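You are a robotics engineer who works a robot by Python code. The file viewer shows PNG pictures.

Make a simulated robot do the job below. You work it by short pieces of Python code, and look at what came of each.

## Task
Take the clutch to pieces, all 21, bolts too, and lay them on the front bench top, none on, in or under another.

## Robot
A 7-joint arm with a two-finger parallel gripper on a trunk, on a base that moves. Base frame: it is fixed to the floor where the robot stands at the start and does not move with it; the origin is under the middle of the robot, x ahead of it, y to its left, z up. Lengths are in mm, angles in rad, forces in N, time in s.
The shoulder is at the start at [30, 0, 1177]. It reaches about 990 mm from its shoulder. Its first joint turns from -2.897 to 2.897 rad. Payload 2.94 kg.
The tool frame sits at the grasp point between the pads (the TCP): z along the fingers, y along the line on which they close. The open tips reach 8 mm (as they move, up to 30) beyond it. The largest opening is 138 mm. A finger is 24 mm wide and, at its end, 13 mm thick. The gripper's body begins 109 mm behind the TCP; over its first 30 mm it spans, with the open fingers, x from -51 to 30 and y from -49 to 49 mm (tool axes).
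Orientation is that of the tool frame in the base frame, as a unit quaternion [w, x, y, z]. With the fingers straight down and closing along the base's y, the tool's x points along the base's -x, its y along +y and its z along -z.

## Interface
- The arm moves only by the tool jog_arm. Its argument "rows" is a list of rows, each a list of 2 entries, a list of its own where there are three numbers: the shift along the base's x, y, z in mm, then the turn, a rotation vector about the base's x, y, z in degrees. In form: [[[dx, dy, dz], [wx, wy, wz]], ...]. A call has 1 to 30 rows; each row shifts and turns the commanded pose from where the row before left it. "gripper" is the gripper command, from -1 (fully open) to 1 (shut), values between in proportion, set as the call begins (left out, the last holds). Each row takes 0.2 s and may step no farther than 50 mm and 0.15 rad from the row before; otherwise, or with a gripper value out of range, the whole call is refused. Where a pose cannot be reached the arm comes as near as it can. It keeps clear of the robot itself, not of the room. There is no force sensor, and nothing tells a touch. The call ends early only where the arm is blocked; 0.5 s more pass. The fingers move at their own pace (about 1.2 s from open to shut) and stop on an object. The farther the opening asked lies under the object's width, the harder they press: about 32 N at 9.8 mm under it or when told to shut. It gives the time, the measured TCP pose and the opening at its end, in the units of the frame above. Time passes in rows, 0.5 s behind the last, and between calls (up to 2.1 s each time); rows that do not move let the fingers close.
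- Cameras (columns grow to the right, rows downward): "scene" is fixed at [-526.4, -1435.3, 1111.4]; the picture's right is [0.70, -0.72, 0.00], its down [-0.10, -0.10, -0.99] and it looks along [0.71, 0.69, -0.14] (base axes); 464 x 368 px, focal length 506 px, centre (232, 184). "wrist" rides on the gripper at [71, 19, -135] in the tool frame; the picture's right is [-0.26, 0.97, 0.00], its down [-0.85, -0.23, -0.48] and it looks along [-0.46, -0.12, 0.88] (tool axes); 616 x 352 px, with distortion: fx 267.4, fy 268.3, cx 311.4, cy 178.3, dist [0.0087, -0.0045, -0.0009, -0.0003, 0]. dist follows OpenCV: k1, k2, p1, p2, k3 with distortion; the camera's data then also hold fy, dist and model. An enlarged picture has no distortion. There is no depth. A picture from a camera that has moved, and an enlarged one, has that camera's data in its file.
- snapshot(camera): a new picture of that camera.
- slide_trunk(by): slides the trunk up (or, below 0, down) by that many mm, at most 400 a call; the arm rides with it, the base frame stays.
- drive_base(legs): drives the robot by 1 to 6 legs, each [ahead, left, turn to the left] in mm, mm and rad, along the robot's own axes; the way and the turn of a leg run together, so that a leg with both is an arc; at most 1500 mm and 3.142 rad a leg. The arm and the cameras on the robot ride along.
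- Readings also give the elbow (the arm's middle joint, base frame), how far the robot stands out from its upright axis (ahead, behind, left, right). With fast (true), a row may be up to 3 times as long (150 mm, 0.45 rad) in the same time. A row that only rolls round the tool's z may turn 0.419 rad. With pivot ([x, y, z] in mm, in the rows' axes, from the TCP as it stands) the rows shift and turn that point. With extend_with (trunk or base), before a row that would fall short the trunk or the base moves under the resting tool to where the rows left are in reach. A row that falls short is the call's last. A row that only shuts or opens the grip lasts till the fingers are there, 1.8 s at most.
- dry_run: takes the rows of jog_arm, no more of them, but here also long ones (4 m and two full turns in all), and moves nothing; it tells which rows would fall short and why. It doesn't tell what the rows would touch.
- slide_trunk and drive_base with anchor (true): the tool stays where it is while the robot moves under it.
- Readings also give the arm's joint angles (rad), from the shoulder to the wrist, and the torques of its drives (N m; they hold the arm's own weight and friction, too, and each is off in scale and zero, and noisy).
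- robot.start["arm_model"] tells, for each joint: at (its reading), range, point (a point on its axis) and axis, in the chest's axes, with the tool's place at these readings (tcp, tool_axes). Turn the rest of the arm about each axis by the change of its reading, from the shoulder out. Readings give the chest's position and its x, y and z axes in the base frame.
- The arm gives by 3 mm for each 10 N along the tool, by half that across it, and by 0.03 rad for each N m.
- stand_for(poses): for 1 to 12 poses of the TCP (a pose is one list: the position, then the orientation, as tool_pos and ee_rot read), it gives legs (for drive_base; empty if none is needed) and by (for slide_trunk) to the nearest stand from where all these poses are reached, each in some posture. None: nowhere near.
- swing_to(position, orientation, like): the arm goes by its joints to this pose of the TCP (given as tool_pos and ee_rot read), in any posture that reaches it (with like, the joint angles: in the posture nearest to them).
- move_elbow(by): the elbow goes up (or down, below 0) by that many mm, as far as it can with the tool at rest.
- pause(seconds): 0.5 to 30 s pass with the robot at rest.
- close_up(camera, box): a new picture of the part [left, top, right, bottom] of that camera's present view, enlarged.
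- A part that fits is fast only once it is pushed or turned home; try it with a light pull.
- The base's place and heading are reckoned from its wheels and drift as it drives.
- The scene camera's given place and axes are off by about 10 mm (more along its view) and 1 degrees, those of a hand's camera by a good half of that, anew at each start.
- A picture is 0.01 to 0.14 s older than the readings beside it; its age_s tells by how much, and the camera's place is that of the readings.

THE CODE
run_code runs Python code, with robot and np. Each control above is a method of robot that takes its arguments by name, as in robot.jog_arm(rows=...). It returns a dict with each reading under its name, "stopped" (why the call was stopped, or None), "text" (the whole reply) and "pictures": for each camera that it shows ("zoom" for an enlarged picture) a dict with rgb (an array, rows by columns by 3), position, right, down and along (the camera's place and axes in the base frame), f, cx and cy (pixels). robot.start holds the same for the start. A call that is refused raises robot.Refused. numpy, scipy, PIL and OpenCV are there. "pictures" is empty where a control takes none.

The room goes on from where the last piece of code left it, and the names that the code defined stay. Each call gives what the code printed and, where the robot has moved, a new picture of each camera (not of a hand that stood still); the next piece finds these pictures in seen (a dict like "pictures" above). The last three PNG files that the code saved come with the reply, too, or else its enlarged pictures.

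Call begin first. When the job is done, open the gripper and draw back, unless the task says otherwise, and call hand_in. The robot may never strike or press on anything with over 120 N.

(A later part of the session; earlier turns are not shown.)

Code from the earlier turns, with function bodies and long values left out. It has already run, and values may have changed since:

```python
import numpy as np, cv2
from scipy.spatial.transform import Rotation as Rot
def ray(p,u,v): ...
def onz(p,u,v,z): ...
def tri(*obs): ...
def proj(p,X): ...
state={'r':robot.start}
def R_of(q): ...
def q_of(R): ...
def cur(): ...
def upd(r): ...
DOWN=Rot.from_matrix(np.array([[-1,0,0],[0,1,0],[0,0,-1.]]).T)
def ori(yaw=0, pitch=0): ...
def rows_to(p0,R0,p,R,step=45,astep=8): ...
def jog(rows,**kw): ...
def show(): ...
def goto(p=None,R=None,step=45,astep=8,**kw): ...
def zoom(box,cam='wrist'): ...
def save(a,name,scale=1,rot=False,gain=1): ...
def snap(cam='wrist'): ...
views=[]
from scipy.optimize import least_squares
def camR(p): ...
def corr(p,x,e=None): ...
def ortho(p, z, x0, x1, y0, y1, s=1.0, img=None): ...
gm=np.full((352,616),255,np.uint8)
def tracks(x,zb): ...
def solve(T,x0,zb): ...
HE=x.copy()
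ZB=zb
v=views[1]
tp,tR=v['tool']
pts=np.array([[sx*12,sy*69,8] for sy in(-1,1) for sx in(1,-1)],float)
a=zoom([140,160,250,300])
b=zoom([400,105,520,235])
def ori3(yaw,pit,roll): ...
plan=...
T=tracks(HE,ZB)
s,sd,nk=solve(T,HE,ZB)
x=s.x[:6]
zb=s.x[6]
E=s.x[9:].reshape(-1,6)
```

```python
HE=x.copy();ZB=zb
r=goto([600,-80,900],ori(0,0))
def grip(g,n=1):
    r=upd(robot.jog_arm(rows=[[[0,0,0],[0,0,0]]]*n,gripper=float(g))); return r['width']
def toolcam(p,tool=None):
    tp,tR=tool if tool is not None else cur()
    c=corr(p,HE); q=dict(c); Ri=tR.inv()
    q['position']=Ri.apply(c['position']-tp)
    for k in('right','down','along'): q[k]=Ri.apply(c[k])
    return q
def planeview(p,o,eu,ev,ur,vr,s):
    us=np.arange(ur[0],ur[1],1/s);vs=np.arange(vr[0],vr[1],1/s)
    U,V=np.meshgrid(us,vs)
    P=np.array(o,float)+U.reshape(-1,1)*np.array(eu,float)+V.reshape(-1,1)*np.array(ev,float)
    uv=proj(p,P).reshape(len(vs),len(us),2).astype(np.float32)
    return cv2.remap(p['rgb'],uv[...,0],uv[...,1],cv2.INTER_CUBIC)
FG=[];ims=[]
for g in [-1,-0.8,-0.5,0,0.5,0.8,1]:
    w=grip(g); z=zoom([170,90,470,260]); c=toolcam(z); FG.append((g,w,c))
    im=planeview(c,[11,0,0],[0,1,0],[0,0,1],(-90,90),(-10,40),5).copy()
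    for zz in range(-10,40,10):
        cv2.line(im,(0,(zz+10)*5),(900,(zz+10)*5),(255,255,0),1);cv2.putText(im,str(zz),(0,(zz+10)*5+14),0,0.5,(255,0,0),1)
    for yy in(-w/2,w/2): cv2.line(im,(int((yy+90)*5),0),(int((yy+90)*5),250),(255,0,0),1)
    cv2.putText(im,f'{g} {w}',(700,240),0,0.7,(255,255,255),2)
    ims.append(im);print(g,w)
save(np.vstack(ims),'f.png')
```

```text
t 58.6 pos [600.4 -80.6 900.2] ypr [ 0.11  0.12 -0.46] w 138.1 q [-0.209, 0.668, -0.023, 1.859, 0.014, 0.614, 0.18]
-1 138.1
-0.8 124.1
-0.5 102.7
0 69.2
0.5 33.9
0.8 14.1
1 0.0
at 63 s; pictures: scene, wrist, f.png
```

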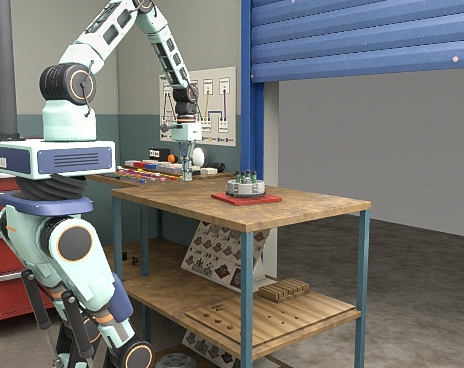

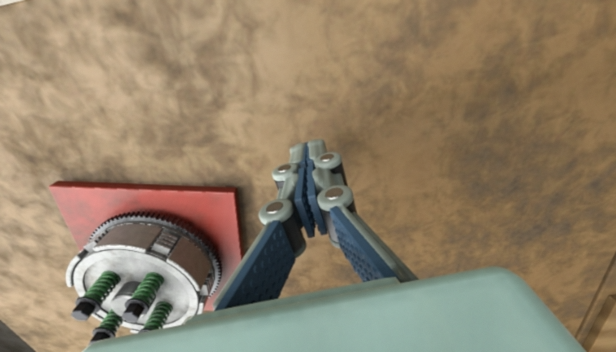

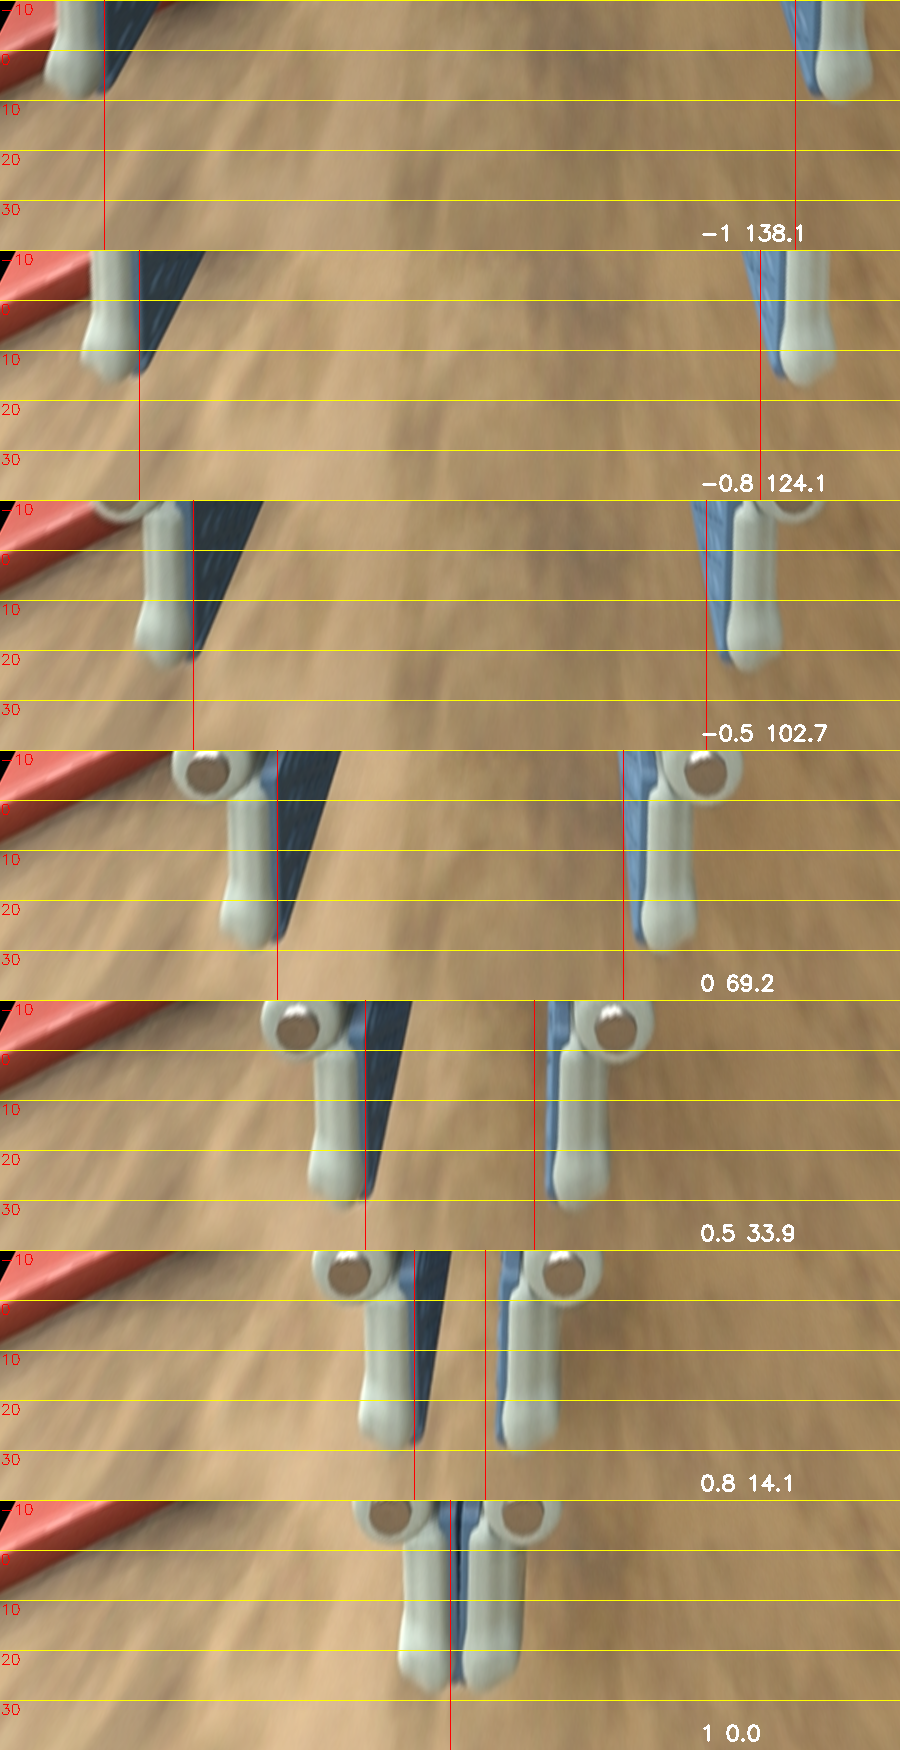

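```python
def tip(w): return 29.7-65+np.sqrt(65**2-(w/2-21)**2)
def gcmd(w): return float(np.clip(1-w/69.05,-1,1))
def zoomat(P,half=60,p=None):
    w=corr(snap(),HE) if p is None else p
    u,v=proj(w,P)[0]
    z=zoom([max(0,u-half*1.75),max(0,v-half),min(616,u+half*1.75),min(352,v+half)])
    return corr(z,HE)
grip(-1)
goto([600,-80,1000],ori(0,0))
CV=[]
for yaw,pit,p in [(15,20,[690,-277,990]),(15,-15,[640,-277,980]),(105,-5,[700,-310,980]),(-75,-5,[700,-245,980])]:
    goto(p,ori(yaw,pit)); robot.pause(seconds=0.5)
    CV.append(zoomat([700,-277,875],72))
save(np.vstack([np.hstack([CV[0]['rgb'],CV[1]['rgb']]),np.hstack([CV[2]['rgb'],CV[3]['rgb']])]),'c.png',1.5)
```

```text
t 65.6 pos [ 599.5  -79.7 1001.5] ypr [ 0.23 -0.11  0.11] w 137.5 q [-0.204, 0.473, -0.021, 1.833, 0.014, 0.833, 0.175]
t 67.1 pos [ 690.2 -276.9  988.1] ypr [14.86 20.08  0.18] w 137.5 q [0.11, 0.988, -0.045, 0.977, -0.094, 1.503, -0.375]
t 69.2 pos [ 641.4 -276.5  979.4] ypr [ 14.99 -15.15  -0.26] w 137.5 q [0.382, 0.489, 0.129, 1.922, 0.143, 0.51, -0.649]
t 72.5 pos [ 697.8 -310.4  982.2] ypr [105.19  -4.86   0.25] w 137.5 q [0.536, 0.836, 0.431, 1.321, -0.274, 1.093, -1.929]
t 76.7 pos [ 699.3 -274.2  980.3] ypr [-158.31   -5.04    0.09] w 137.5 q [0.812, 1.457, 1.634, 1.309, -1.466, 1.749, -3.009]
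at 77 s; pictures: scene, wrist, c.png
```

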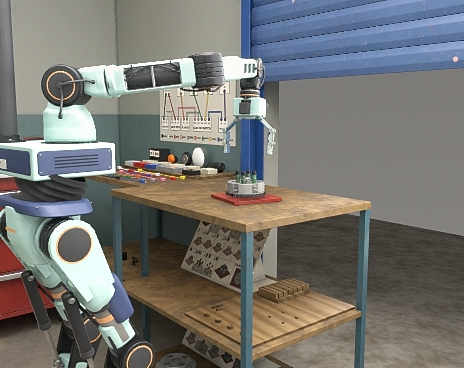

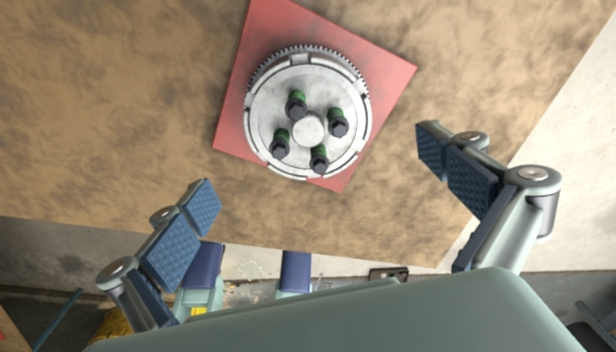

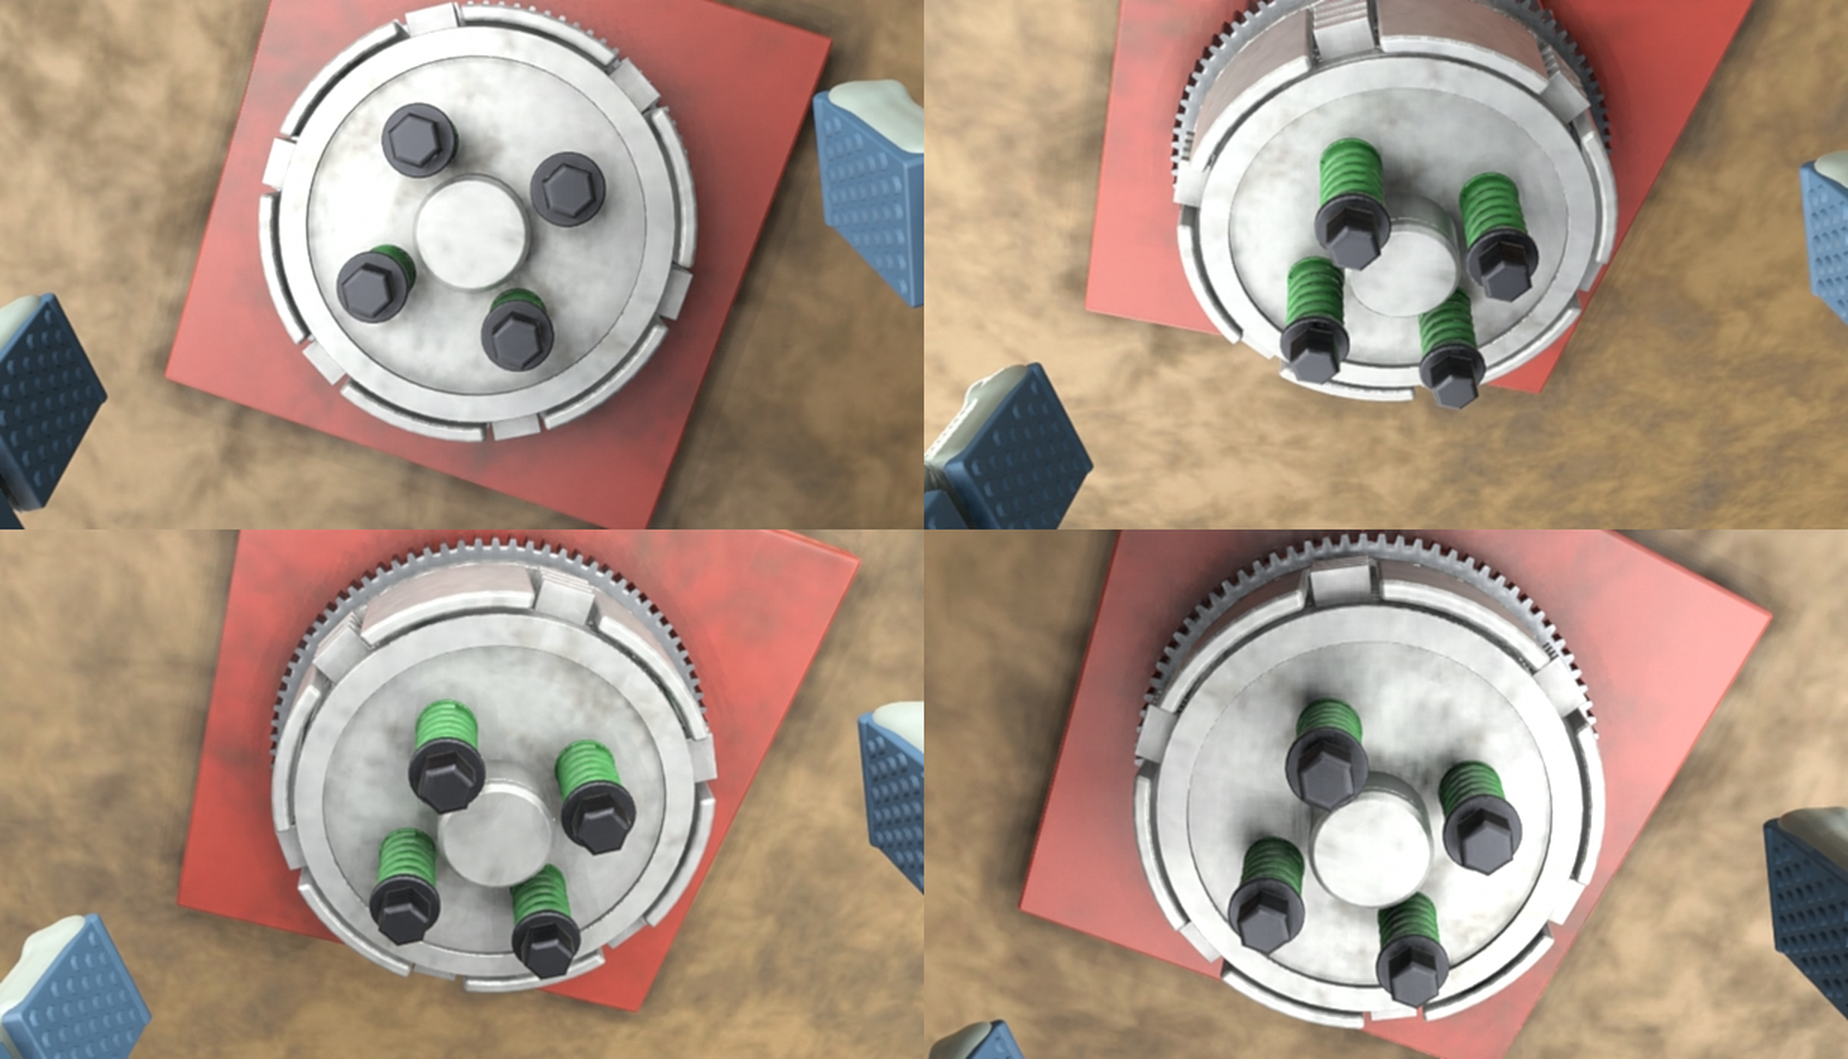

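```python
CMD={}
RES=[]
def sync(yaw_hint):
    p,R=cur(); e=(R*DOWN.inv()).as_euler('ZYX',degrees=True)
    e[0]+=360*np.round((yaw_hint-e[0])/360)
    CMD['p']=p.copy();CMD['e']=e;RES.clear()
def resid():
    p,R=cur(); return np.r_[p-CMD['p'],np.degrees((R*ori3(*CMD['e']).inv()).as_rotvec())]
def mkrows(p0,e0,p,e,step,astep,n=None):
    pure=np.allclose(p0,p) and np.allclose(e0[1:],e[1:])
    if n is None: n=int(max(1,np.ceil(np.linalg.norm(p-p0)/step-1e-9),np.ceil(np.linalg.norm(e-e0)/astep-1e-9)))
    rows=[]
    for i in range(n):
        Ra=ori3(*(e0+(e-e0)*i/n));Rb=ori3(*(e0+(e-e0)*(i+1)/n))
        rows.append([list(map(float,(p-p0)/n)),list(map(float,np.degrees((Rb*Ra.inv()).as_rotvec())))])
    return rows
def mv(x=None,y=None,z=None,yaw=None,pit=None,roll=None,step=40,astep=7.5,g=None,quiet=False,n=None):
    p0,e0=CMD['p'],CMD['e']
    p=np.array([a if a is not None else b for a,b in zip((x,y,z),p0)],float)
    e=np.array([a if a is not None else b for a,b in zip((yaw,pit,roll),e0)],float)
    kw={} if g is None else {'gripper':float(g)}
    r=jog(mkrows(p0,e0,p,e,step,astep,n),**kw)
    CMD['p']=p;CMD['e']=e
    d=resid()
    if not quiet: print('at',p,e,'res',d,'w',r['width'],'q7',r['joint angles'][6])
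    if r.get('stopped') or np.linalg.norm(d[:3])>8 or np.linalg.norm(d[3:])>4:
        print(r['text']); raise RuntimeError('move fell short')
    RES.append(d)
    return r
def resync():
    b=np.mean(RES,0); CMD['p']=CMD['p']+b[:3]
    e=(Rot.from_rotvec(np.radians(b[3:]))*ori3(*CMD['e'])*DOWN.inv()).as_euler('ZYX',degrees=True)
    e[0]+=360*np.round((CMD['e'][0]-e[0])/360);CMD['e']=e;print('bias',b,len(RES));RES.clear()
print(state['r']['text'])
sync(200)
mv(z=1010,yaw=180,pit=0,roll=0); mv(yaw=90); mv(yaw=15); mv(690,-277,990,yaw=0); mv(yaw=-30); mv(yaw=0)
print(state['r']['text'])
s=1/1.5
def P4(i,u,v): return (CV[i],(u-(924 if i%2 else 0))*s-1/6,(v-(529.5 if i>1 else 0))*s-1/6)
print('b0',tri(P4(0,416,139),P4(1,1355,245)))
print('b1',tri(P4(0,570,191),P4(1,1506,277)))
print('b2',tri(P4(0,517,344),P4(1,1455,388)))
print('b3',tri(P4(0,366,293),P4(1,1316,362)))
print('knob',tri(P4(0,470,235),P4(1,1402,270),P4(2,495,834),P4(3,1372,849)))
```

```text
t: 76.7
tool_pos: [699.3, -274.2, 980.3]
ee_rot: [0.009, 0.981, 0.188, -0.043]
width: 137.5
joint angles: [0.812, 1.457, 1.634, 1.309, -1.466, 1.749, -3.009]
joint torques: [0.79, -18.77, 9.44, -0.4, 0.05, 0.05, 0.06]
elbow: [402.1, -405.4, 1217.2]
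out of reach, approached as far as the arm can: row 13 (row 13: joint 7 at its end (1 is at the shoulder); short by 2.0 mm and 0.087 rad)
joints allow a turn about the tool's z of: [6.109, 0.0]
trunk travel left (down, up): [-397.0, 57.0]
robot x, y, heading: [96.9, -165.3, 0.0]
stands out: [709.0, 283.0, 283.0, 299.0]
chest position: [100.0, -169.8, 1175.4]
chest axes: [[1.0, 0.0034, 0.0], [-0.0034, 1.0, 0.0], [0.0, 0.0, 1.0]]
at [ 699.3 -274.2 1010. ] [180.   0.   0.] res [ 1.4  -1.3   1.1   0.11 -0.    0.  ] w 137.5 q7 -2.608
at [ 699.3 -274.2 1010. ] [90.  0.  0.] res [ 0.2   0.4   0.1  -0.16  0.   -0.4 ] w 137.5 q7 -1.033
at [ 699.3 -274.2 1010. ] [15.  0.  0.] res [ 1.1  -0.4   0.5   0.13 -0.1  -0.41] w 137.5 q7 0.262
at [ 690. -277.  990.] [0. 0. 0.] res [ 0.4  -1.2  -0.1   0.   -0.11 -0.34] w 137.5 q7 0.541
at [ 690. -277.  990.] [-30.   0.   0.] res [ 0.2  -1.4  -0.3  -0.08  0.14 -0.13] w 137.5 q7 1.054
at [ 690. -277.  990.] [0. 0. 0.] res [ 0.3  -1.3  -0.5   0.   -0.11  0.  ] w 137.5 q7 0.532
t: 86.8
tool_pos: [690.3, -278.3, 989.5]
ee_rot: [0.001, 0.0, 1.0, 0.0]
width: 137.5
joint angles: [0.915, 1.349, 1.545, 1.447, -1.347, 1.571, 0.532]
joint torques: [0.48, -17.53, 9.46, -1.41, 0.04, -0.09, -0.02]
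elbow: [373.6, -426.3, 1250.9]
joints allow a turn about the tool's z of: [3.84, -3.491]
trunk travel left (down, up): [-397.0, 57.0]
robot x, y, heading: [96.9, -165.3, 0.0]
stands out: [642.0, 283.0, 283.0, 327.0]
chest position: [100.8, -169.4, 1175.1]
chest axes: [[1.0, 0.0034, 0.0], [-0.0034, 1.0, 0.0], [0.0, 0.0, 1.0]]
b0 (array([ 664.43, -285.96,  915.02]), [0.31, 0.31])
b1 (array([ 676.85, -248.29,  913.8 ]), [0.02, 0.02])
b2 (array([ 715.66, -260.28,  912.95]), [0.23, 0.23])
b3 (array([ 703.2 , -298.36,  913.48]), [0.73, 0.73])
knob (array([ 690.45, -273.63,  891.8 ]), [0.41, 0.47, 0.73, 0.67])
at 87 s; pictures: scene, wrist
```

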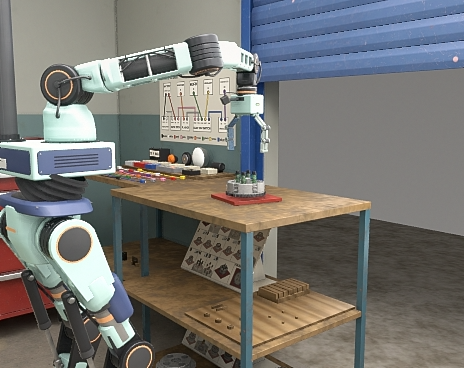

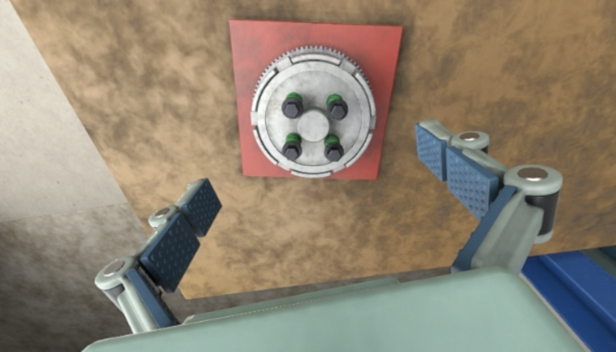

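```python
r=upd(robot.move_elbow(by=200));print(r['text']);print(resid())
def grid(p,z,c,half,s,step=10,circles=(),pts=()):
    im=ortho(p,z,c[0]-half,c[0]+half,c[1]-half,c[1]+half,s).copy()
    f=lambda x,y:(int(round((c[1]+half-y)*s)),int(round((c[0]+half-x)*s)))
    n=im.shape[0]
    for x in np.arange(np.ceil((c[0]-half)/step)*step,c[0]+half,step):
        v=f(x,0)[1];cv2.line(im,(0,v),(8,v),(255,255,0),1);cv2.putText(im,str(int(x)),(10,v+4),0,0.35,(0,0,255),1)
    for y in np.arange(np.ceil((c[1]-half)/step)*step,c[1]+half,step):
        u=f(0,y)[0];cv2.line(im,(u,0),(u,8),(255,255,0),1);cv2.putText(im,str(int(y)),(u-14,20),0,0.35,(0,0,255),1)
    for (x,y,r_) in circles: cv2.circle(im,(int((c[1]+half-y)*s*16),int((c[0]+half-x)*s*16)),int(r_*s*16),(255,0,0),1,cv2.LINE_AA,4)
    for (x,y) in pts: cv2.drawMarker(im,f(x,y),(255,0,0),cv2.MARKER_CROSS,9,1)
    return im
C=np.array([690.1,-273.3])
ims=[grid(v,913.7,C,40,9) for v in CV]
save(np.vstack([np.hstack(ims[:2]),np.hstack(ims[2:])]),'o.png',gain=1.4)
```

```text
t: 88.9
tool_pos: [690.3, -278.2, 989.5]
ee_rot: [0.0, 0.0, 1.0, 0.001]
width: 137.5
joint angles: [0.469, 0.75, 0.428, 1.447, -0.337, 1.016, 0.038]
joint torques: [0.46, -18.75, 2.73, -7.54, -0.04, 0.12, 0.07]
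elbow: [375.6, -280.2, 1418.6]
out of reach, approached as far as the arm can: row 1
trunk travel left (down, up): [-397.0, 57.0]
robot x, y, heading: [96.9, -165.3, 0.0]
stands out: [642.0, 283.0, 283.0, 283.0]
chest position: [100.1, -170.0, 1175.6]
chest axes: [[1.0, 0.0033, 0.0], [-0.0033, 1.0, -0.0002], [0.0, 0.0002, 1.0]]
[ 0.3  -1.2  -0.5   0.11  0.    0.  ]
at 89 s; pictures: scene, wrist, o.png
```

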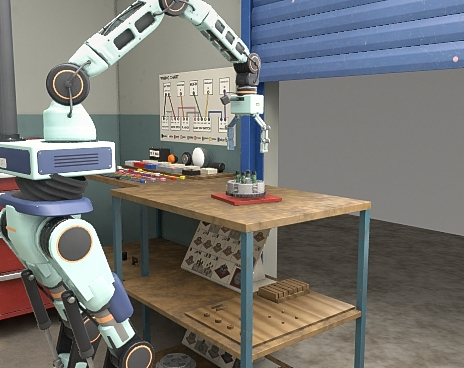

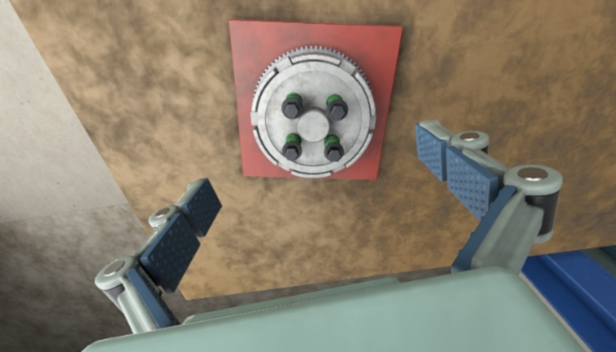

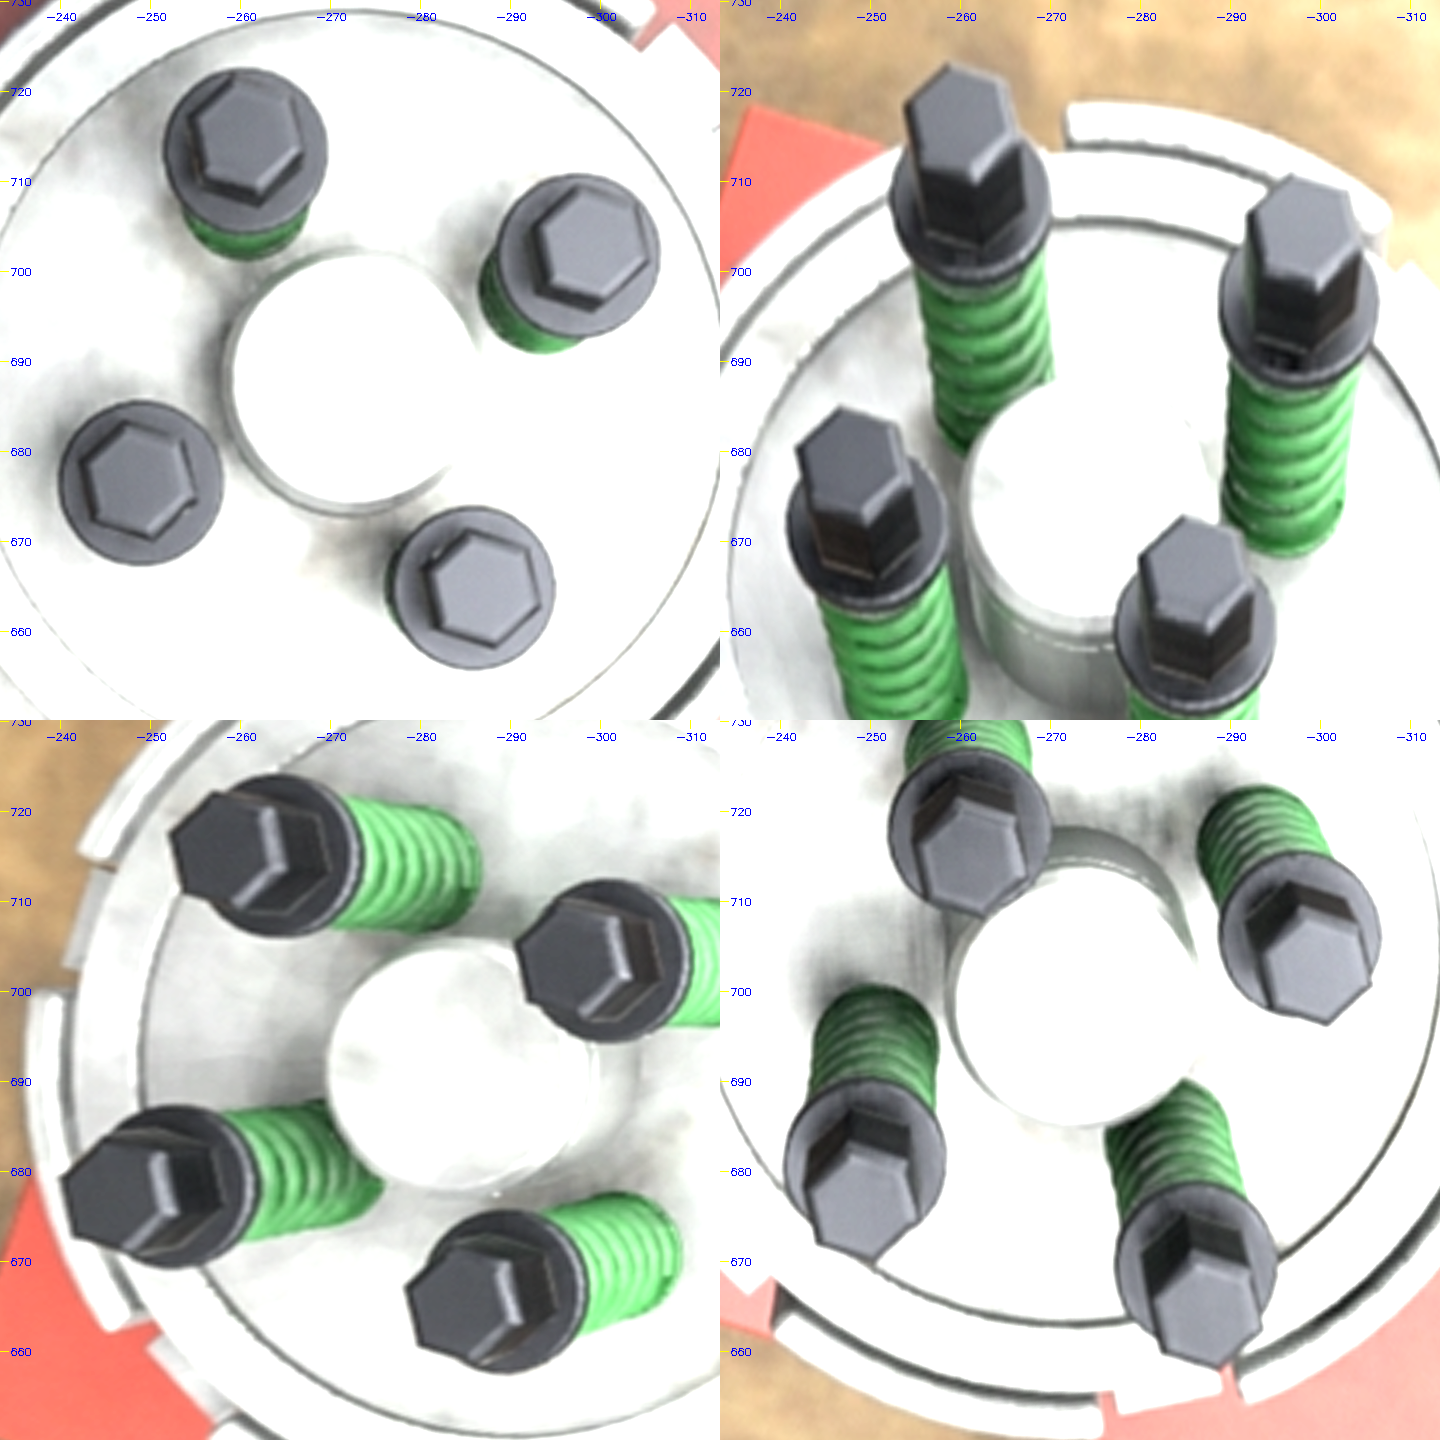

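```python
resync()
B=[np.array(b) for b in [(664.6,-285.9),(677,-248),(715.3,-260.2),(703,-298.4)]]
mv(*B[0],975,yaw=12,pit=0,roll=0,g=gcmd(24))
mv(z=950,step=15)
r=upd(robot.snapshot(camera='wrist')); w=r['pictures']['wrist']; tp,tR=cur()
print(tR.inv().apply(w['position']-tp),(tR.inv()*camR(w)).as_matrix().T)
print([ (g,c['position']) for g,_,c in FG])
a=zoomat([*B[0],914],40)
sz=zoom([215,150,275,198],'scene')
save(np.hstack([a['rgb'],sz['rgb'][:353]]),'a.png',1.5)
```

```text
bias [ 0.6  -0.87  0.13  0.   -0.03 -0.21] 6
at [ 664.6 -285.9  975. ] [12.  0.  0.] res [ 1.3   0.2   1.3   0.04 -0.34  0.29] w 54.7 q7 -0.159
at [ 664.6 -285.9  950. ] [12.  0.  0.] res [ 1.3   0.5   0.3   0.04 -0.34  0.29] w 23.4 q7 -0.147
Traceback (most recent call last):
  File "code20", line 6, in <module>
    r=upd(robot.snapshot(camera='wrist')); w=r['pictures']['wrist']; tp,tR=cur()
                                                                           ~~~^^
  File "code4", line 7, in cur
    r=state['r']; return np.array(r['tool_pos'],float),R_of(r['ee_rot'])
                                  ~^^^^^^^^^^^^
KeyError: 'tool_pos'
at 91 s; pictures: scene, wrist
```

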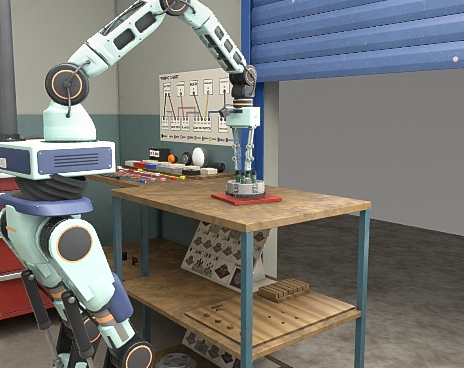

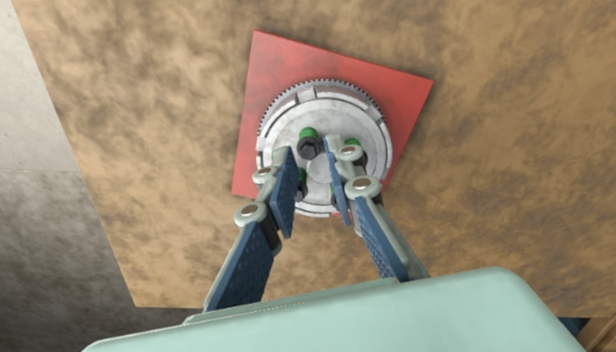

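```python
r=upd(robot.pause(seconds=0.5)); print(resid()); w=snap(); tp,tR=cur()
print(tR.inv().apply(w['position']-tp),(tR.inv()*camR(w)).as_matrix().T.round(4).tolist())
print([ (g,c['position']) for g,_,c in FG])
a=zoomat([*B[0],914],40)
sz=zoom([215,150,275,198],'scene')
im=a['rgb'].copy()
for P in [tp+tR.apply([sx*11,sy*r['width']/2,tip(r['width'])]) for sx in(1,-1) for sy in (1,-1)]+[[*B[0],913.7]]:
    u,v=proj(a,P)[0]; cv2.drawMarker(im,(int(round(u)),int(round(v))),(255,0,0),cv2.MARKER_CROSS,9,1)
save(np.hstack([im,sz['rgb'][:353]]),'a.png',1.5)
```

```text
[ 1.2   0.7   0.1   0.04 -0.34  0.29]
[  70.22   21.01 -136.33] [[-0.2602, 0.9655, 0.0015], [-0.8494, -0.2282, -0.4758], [-0.4591, -0.1251, 0.8795]]
[(-1, array([  75.26,   21.87, -152.42])), (-0.8, array([  75.15,   21.87, -152.52])), (-0.5, array([  75.15,   21.87, -152.52])), (0, array([  75.15,   21.87, -152.53])), (0.5, array([  75.15,   21.87, -152.52])), (0.8, array([  75.15,   21.87, -152.53])), (1, array([  75.15,   21.87, -152.53]))]
at 92 s; pictures: scene, wrist, a.png
```

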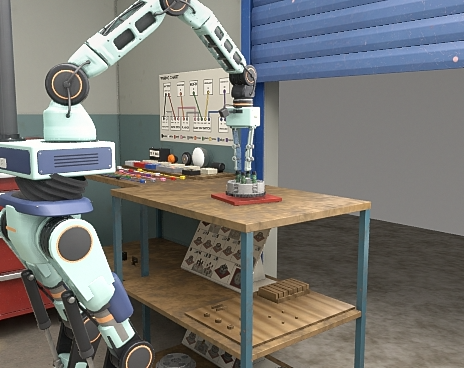

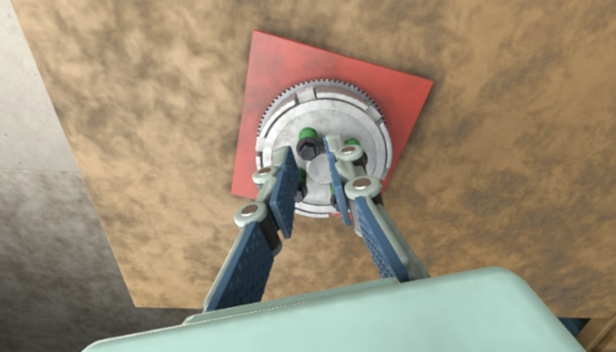

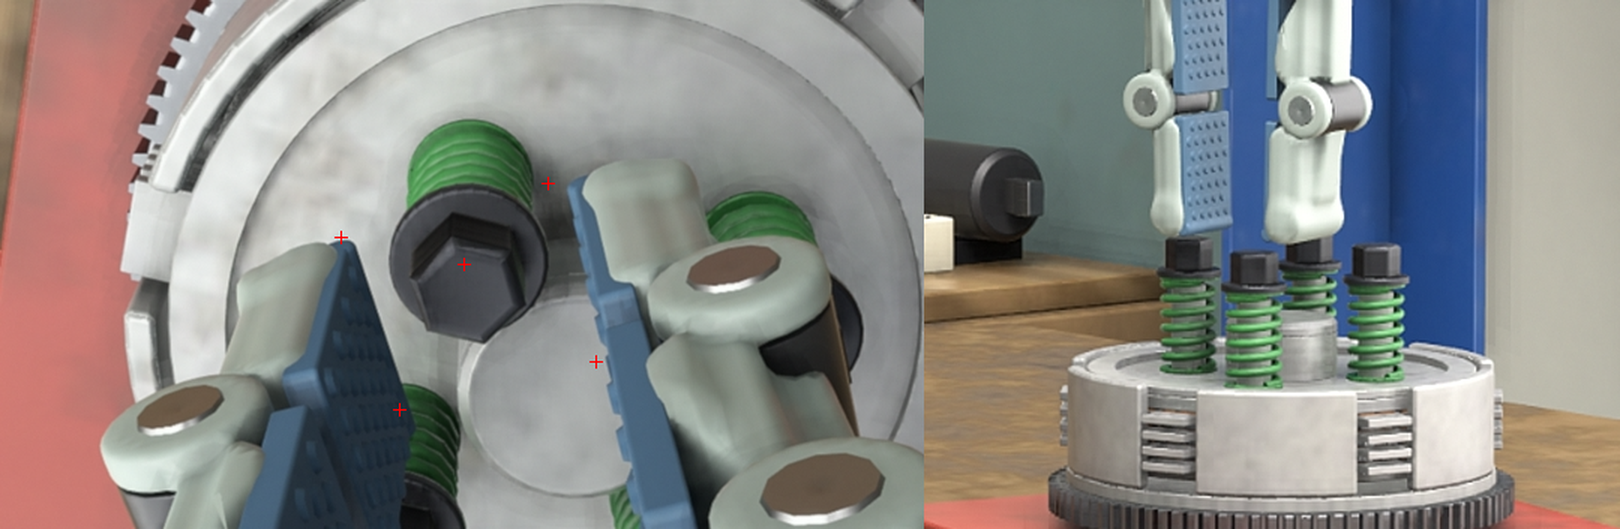

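```python
Rn=None;L=[]
for v in views:
    tp,tR=v['tool']; Rc=tR.inv()*camR(v)
    if Rn is None: Rn=Rc
    L.append(np.r_[tR.inv().apply(v['position']-tp),np.degrees((Rc*Rn.inv()).as_rotvec())])
L=np.array(L);print(np.c_[L,E[:,:3],np.degrees(E[:,3:])]);print(L.mean(0),L.std(0))
print(state['r']['text'])
w=snap();print(w['position'],w['along'],a['position'],corr(w,HE)['position'])
```

```text
[[  70.64   18.89 -136.84    0.      0.      0.      0.3     0.07   -0.86    0.01   -0.04   -0.06]
 [  71.     20.37 -135.66    0.33   -0.09    0.25    0.27   -0.2     0.1     0.05    0.04    0.04]
 [  70.78   21.8  -133.97    0.3     0.      0.47    0.48    0.42    0.43    0.01   -0.03    0.01]
 [  69.61   20.65 -134.96    0.42    0.13    0.33    0.13   -0.06    0.62    0.07    0.02   -0.05]
 [  70.4    20.87 -135.23    0.42    0.13    0.5     0.15   -0.2     0.55    0.     -0.09   -0.02]
 [  70.69   19.54 -135.98    0.32   -0.02    0.07   -0.67   -0.17    0.06    0.05   -0.02    0.02]
 [  70.94   19.95 -134.92    0.17   -0.1     0.13   -0.11   -0.36    0.33   -0.01   -0.01   -0.03]
 [  71.63   19.5  -134.02    0.3     0.2     0.02    0.     -0.05    0.23   -0.1    -0.07    0.  ]
 [  72.19   17.57 -135.37    0.31    0.15   -0.07    0.01   -0.06   -0.37    0.02    0.02   -0.06]
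 [  70.02   19.29 -136.24    0.28    0.06    0.08   -0.19   -0.38   -1.07    0.03   -0.03   -0.02]
 [  70.71   19.43 -135.97    0.29   -0.04    0.46   -0.36    0.57   -0.26    0.05   -0.01   -0.02]
 [  70.5    17.8  -136.39    0.21    0.08    0.12   -0.57    0.54   -0.26   -0.02   -0.01    0.03]
 [  70.87   18.86 -135.51   -0.03    0.11    0.09    0.06   -1.05    0.24    0.04    0.03   -0.01]
 [  70.73   18.33 -135.55   -0.04    0.14    0.29   -0.18    0.44   -0.36   -0.03    0.04    0.07]
 [  70.88   19.96 -137.22   -0.08    0.16    0.21    0.13    0.05   -1.26   -0.      0.07   -0.02]
 [  71.46   20.85 -136.11    0.11    0.1     0.34    0.36   -0.37    0.09   -0.01    0.01    0.12]
 [  70.5    18.89 -134.71    0.16    0.03    0.37   -0.27   -0.02    0.63   -0.01    0.02    0.02]
 [  70.09   19.55 -135.38    0.28    0.08    0.47    0.01    0.18    0.04    0.04    0.07    0.08]
 [  71.15   19.17 -135.13    0.37    0.2    -0.09    0.16    0.59   -0.06    0.03   -0.05   -0.03]]
[  70.78   19.54 -135.53    0.22    0.07    0.21] [0.57 1.05 0.83 0.15 0.09 0.19]
t: 91.7
tool_pos: [665.8, -285.2, 950.1]
ee_rot: [0.003, -0.107, 0.994, 0.0]
width: 23.4
joint angles: [0.525, 0.757, 0.45, 1.58, -0.394, 0.892, -0.147]
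joint torques: [0.33, -17.91, 2.83, -6.78, 0.07, 0.02, -0.01]
elbow: [375.2, -291.5, 1417.0]
trunk travel left (down, up): [-397.0, 57.0]
robot x, y, heading: [96.9, -165.3, 0.0]
stands out: [618.0, 283.0, 283.0, 283.0]
chest position: [100.1, -170.1, 1175.7]
chest axes: [[1.0, 0.0034, 0.0], [-0.0034, 1.0, 0.0], [0.0, 0.0, 1.0]]
[ 591.9 -279.7 1086. ] [ 0.48 -0.02 -0.88] [ 587.31 -279.34 1103.48] [ 587.31 -279.34 1103.48]
at 92 s; pictures: none, as the robot has not moved
```

```python
Rnom=Rot.from_rotvec(np.radians(L[:,3:].mean(0)))*Rn
TCt=np.array([70.8,19.3,-135.4])+Rnom.apply(HE[:3]); TCR=Rnom*Rot.from_rotvec(HE[3:])
def cmdcam(p,pos=None,e=None):
    R=ori3(*(CMD['e'] if e is None else e)); t=CMD['p'] if pos is None else pos
    q=dict(p); M=(R*TCR).as_matrix(); q['position']=t+R.apply(TCt);q['right']=M[:,0];q['down']=M[:,1];q['along']=M[:,2]; return q
WK={k:views[0][k] for k in('f','fy','cx','cy','dist')}
def look(P,half=45):
    u,v=proj(cmdcam(WK),P)[0]
    z=zoom([max(0,u-half*1.75),max(0,v-half),min(616,u+half*1.75),min(352,v+half)])
    c=cmdcam(z); c['read']=corr(z,HE); return c
def mark(c,Ps,im=None,col=(255,0,0)):
    im=c['rgb'].copy() if im is None else im
    for u,v in proj(c,Ps): cv2.drawMarker(im,(int(round(u)),int(round(v))),col,cv2.MARKER_CROSS,9,1)
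    return im
def tips():
    w=state['r']['width'];R=ori3(*CMD['e'])
    return [CMD['p']+R.apply([sx*11,sy*w/2,tip(w)]) for sx in(1,-1) for sy in (1,-1)]
c=look([*B[0],914],40)
print(TCt, onz(c,470/1.5,290/1.5,913.7))
save(np.hstack([mark(c,tips()+[[*B[0],913.7]]),grid(c,913.7,B[0],17.65,10,5,pts=[B[0]])[:353]]),'a.png',1.5)
```

```text
[  75.12   20.58 -152.91] [ 667.62 -285.4   913.7 ]
at 92 s; pictures: a.png
```

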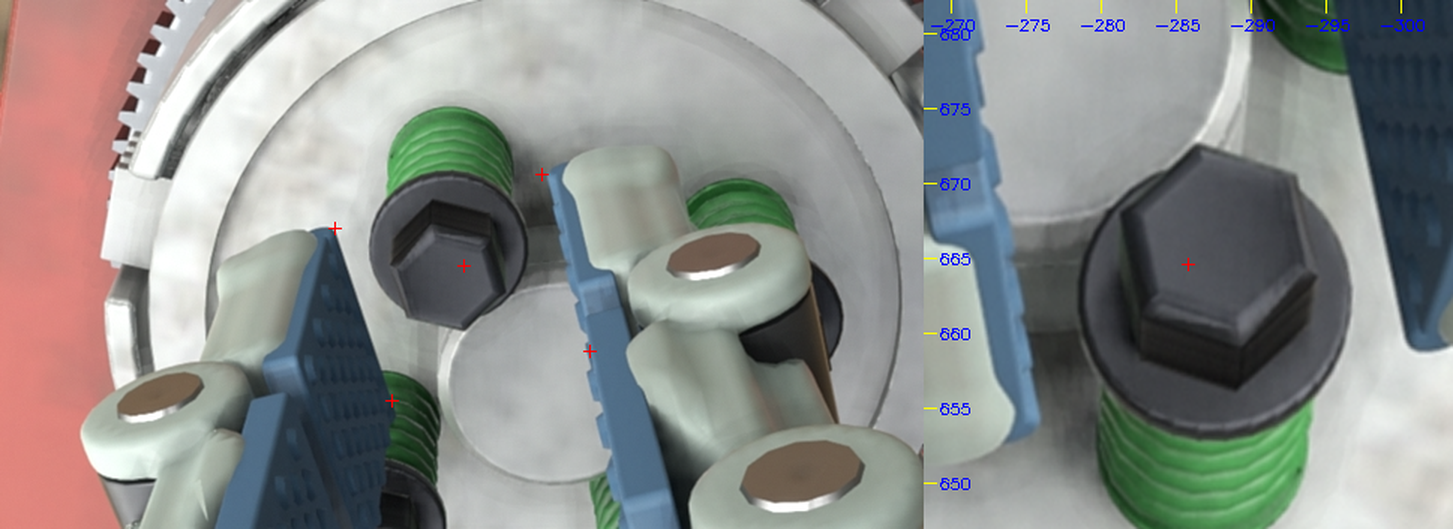

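```python
def side(box=(222,160,272,200)): return zoom(list(box),'scene')
def both(P,half=40,name='a.png',box=(222,160,272,200),marks=()):
    c=look(P,half); s=side(box)
    im=mark(c,marks) if len(marks) else c['rgb']
    h=max(im.shape[0],s['rgb'].shape[0]); pad=lambda a:np.pad(a,((0,h-a.shape[0]),(0,0),(0,0)))
    save(np.hstack([pad(im),pad(s['rgb'])]),name,1.5); return c,s
mv(665.6,-287.6,950); mv(z=937,step=7)
c,s=both([665.6,-287.6,910])
```

```text
at [ 665.6 -287.6  950. ] [12.  0.  0.] res [ 0.3  -0.4   1.1   0.04 -0.34  0.29] w 23.4 q7 -0.152
at [ 665.6 -287.6  937. ] [12.  0.  0.] res [-0.3  -0.1  -0.5   0.14 -0.22  0.29] w 23.4 q7 -0.147
at 93 s; pictures: scene, wrist, a.png
```

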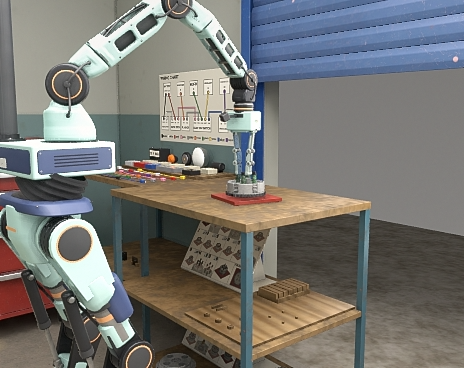

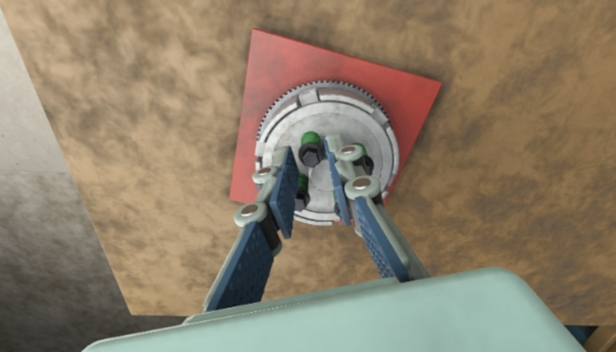

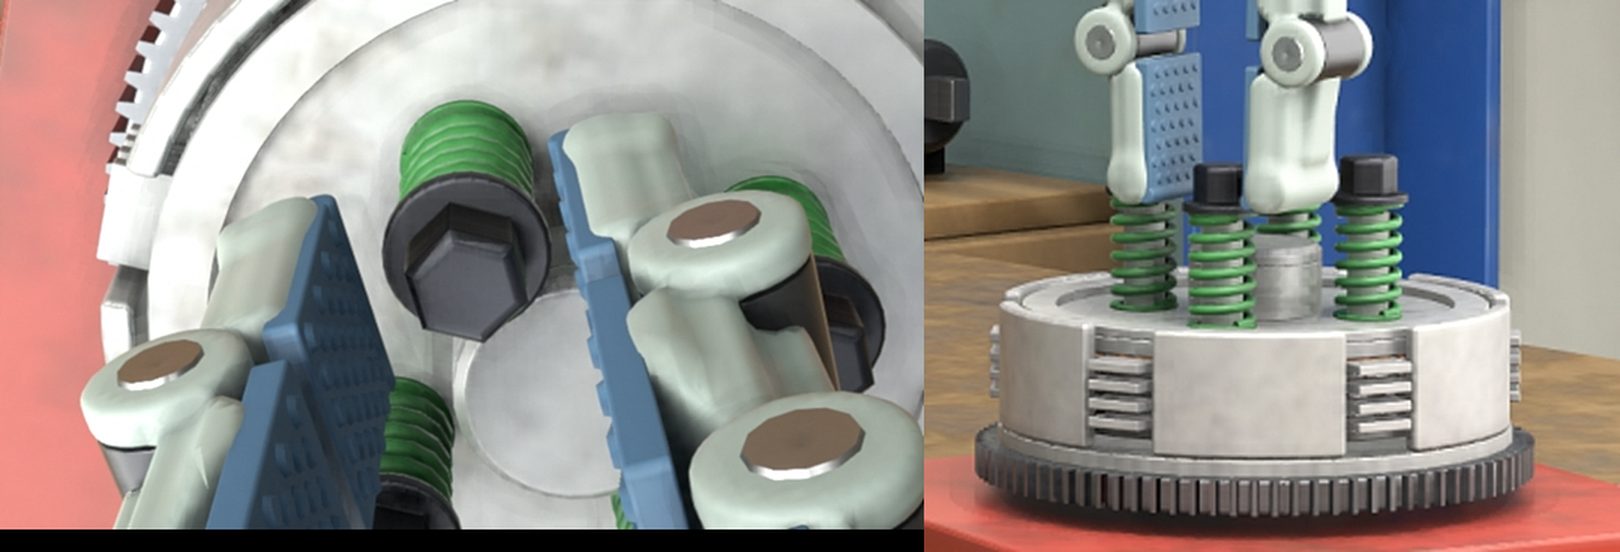

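```python
mv(z=937.5)
print(grip(1)); print(resid(),state['r']['joint torques'])
s0=side()
mv(z=940.5); print(state['r']['joint torques'])
s1=side()
save(np.hstack([s0['rgb'],s1['rgb']]),'a.png',1.8)
```

```text
at [ 665.6 -287.6  937.5] [12.  0.  0.] res [ 1.2   0.4  -0.5   0.04 -0.34  0.29] w 23.4 q7 -0.147
12.3
[ 1.3   0.3  -0.5   0.04 -0.34  0.29] [0.33, -18.46, 2.95, -6.25, 0.08, 0.01, -0.03]
at [ 665.6 -287.6  940.5] [12.  0.  0.] res [ 1.3   0.4  -3.1  -0.1  -0.13  0.4 ] w 12.3 q7 -0.147
[0.13, -20.41, 3.16, -8.29, 0.01, 0.09, 0.04]
at 95 s; pictures: scene, wrist, a.png
```

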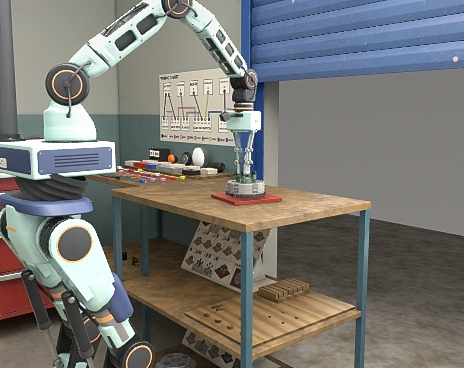

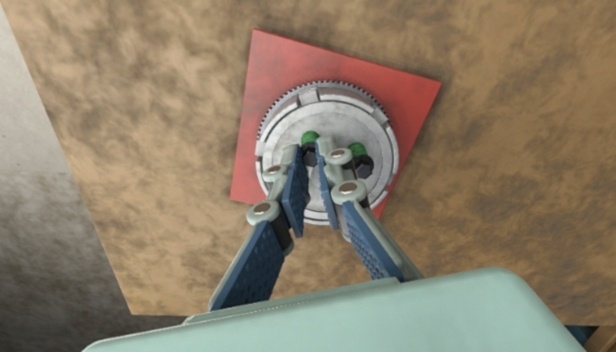

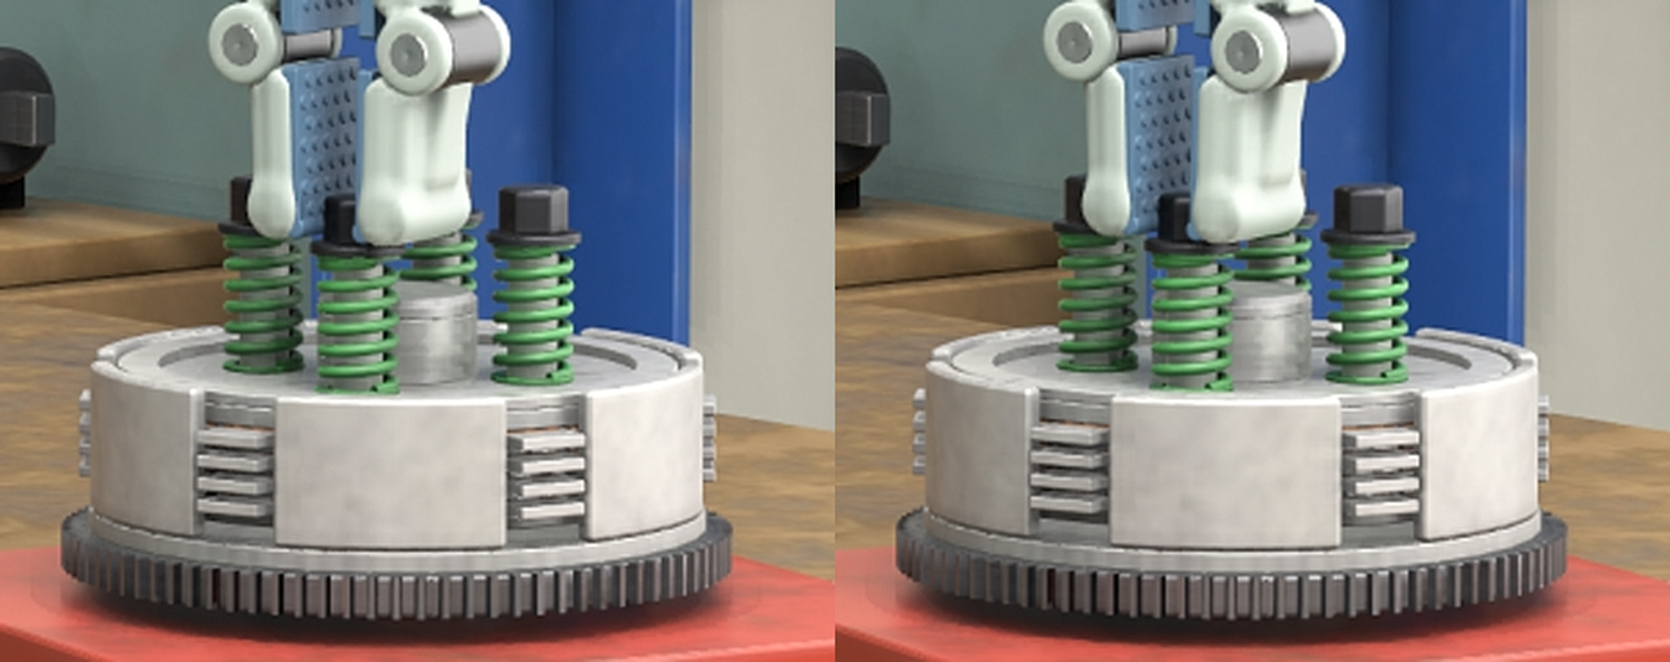

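```python
mv(z=938)
for yaw in (27,42,72):
    mv(yaw=yaw,astep=7.5); print(state['r']['joint torques'])
c,s1=both([665.6,-287.6,910])
```

```text
at [ 665.6 -287.6  938. ] [12.  0.  0.] res [ 1.3   0.4  -0.7  -0.1  -0.13  0.4 ] w 12.3 q7 -0.147
at [ 665.6 -287.6  938. ] [27.  0.  0.] res [-0.7  -1.2  -0.6  -0.14 -0.39 -0.18] w 12.3 q7 -0.367
[0.19, -17.61, 4.61, -5.94, 0.47, 0.29, -0.12]
at [ 665.6 -287.6  938. ] [42.  0.  0.] res [-0.9  -1.   -0.5  -0.13 -0.3  -0.16] w 12.3 q7 -0.593
[0.84, -18.26, 4.68, -5.96, 0.33, 0.42, -0.13]
at [ 665.6 -287.6  938. ] [72.  0.  0.] res [-0.7  -1.   -0.5  -0.03 -0.16  0.43] w 12.3 q7 -1.047
[0.9, -18.01, 5.39, -6.39, -0.05, -0.1, -0.04]
at 98 s; pictures: scene, wrist, a.png
```

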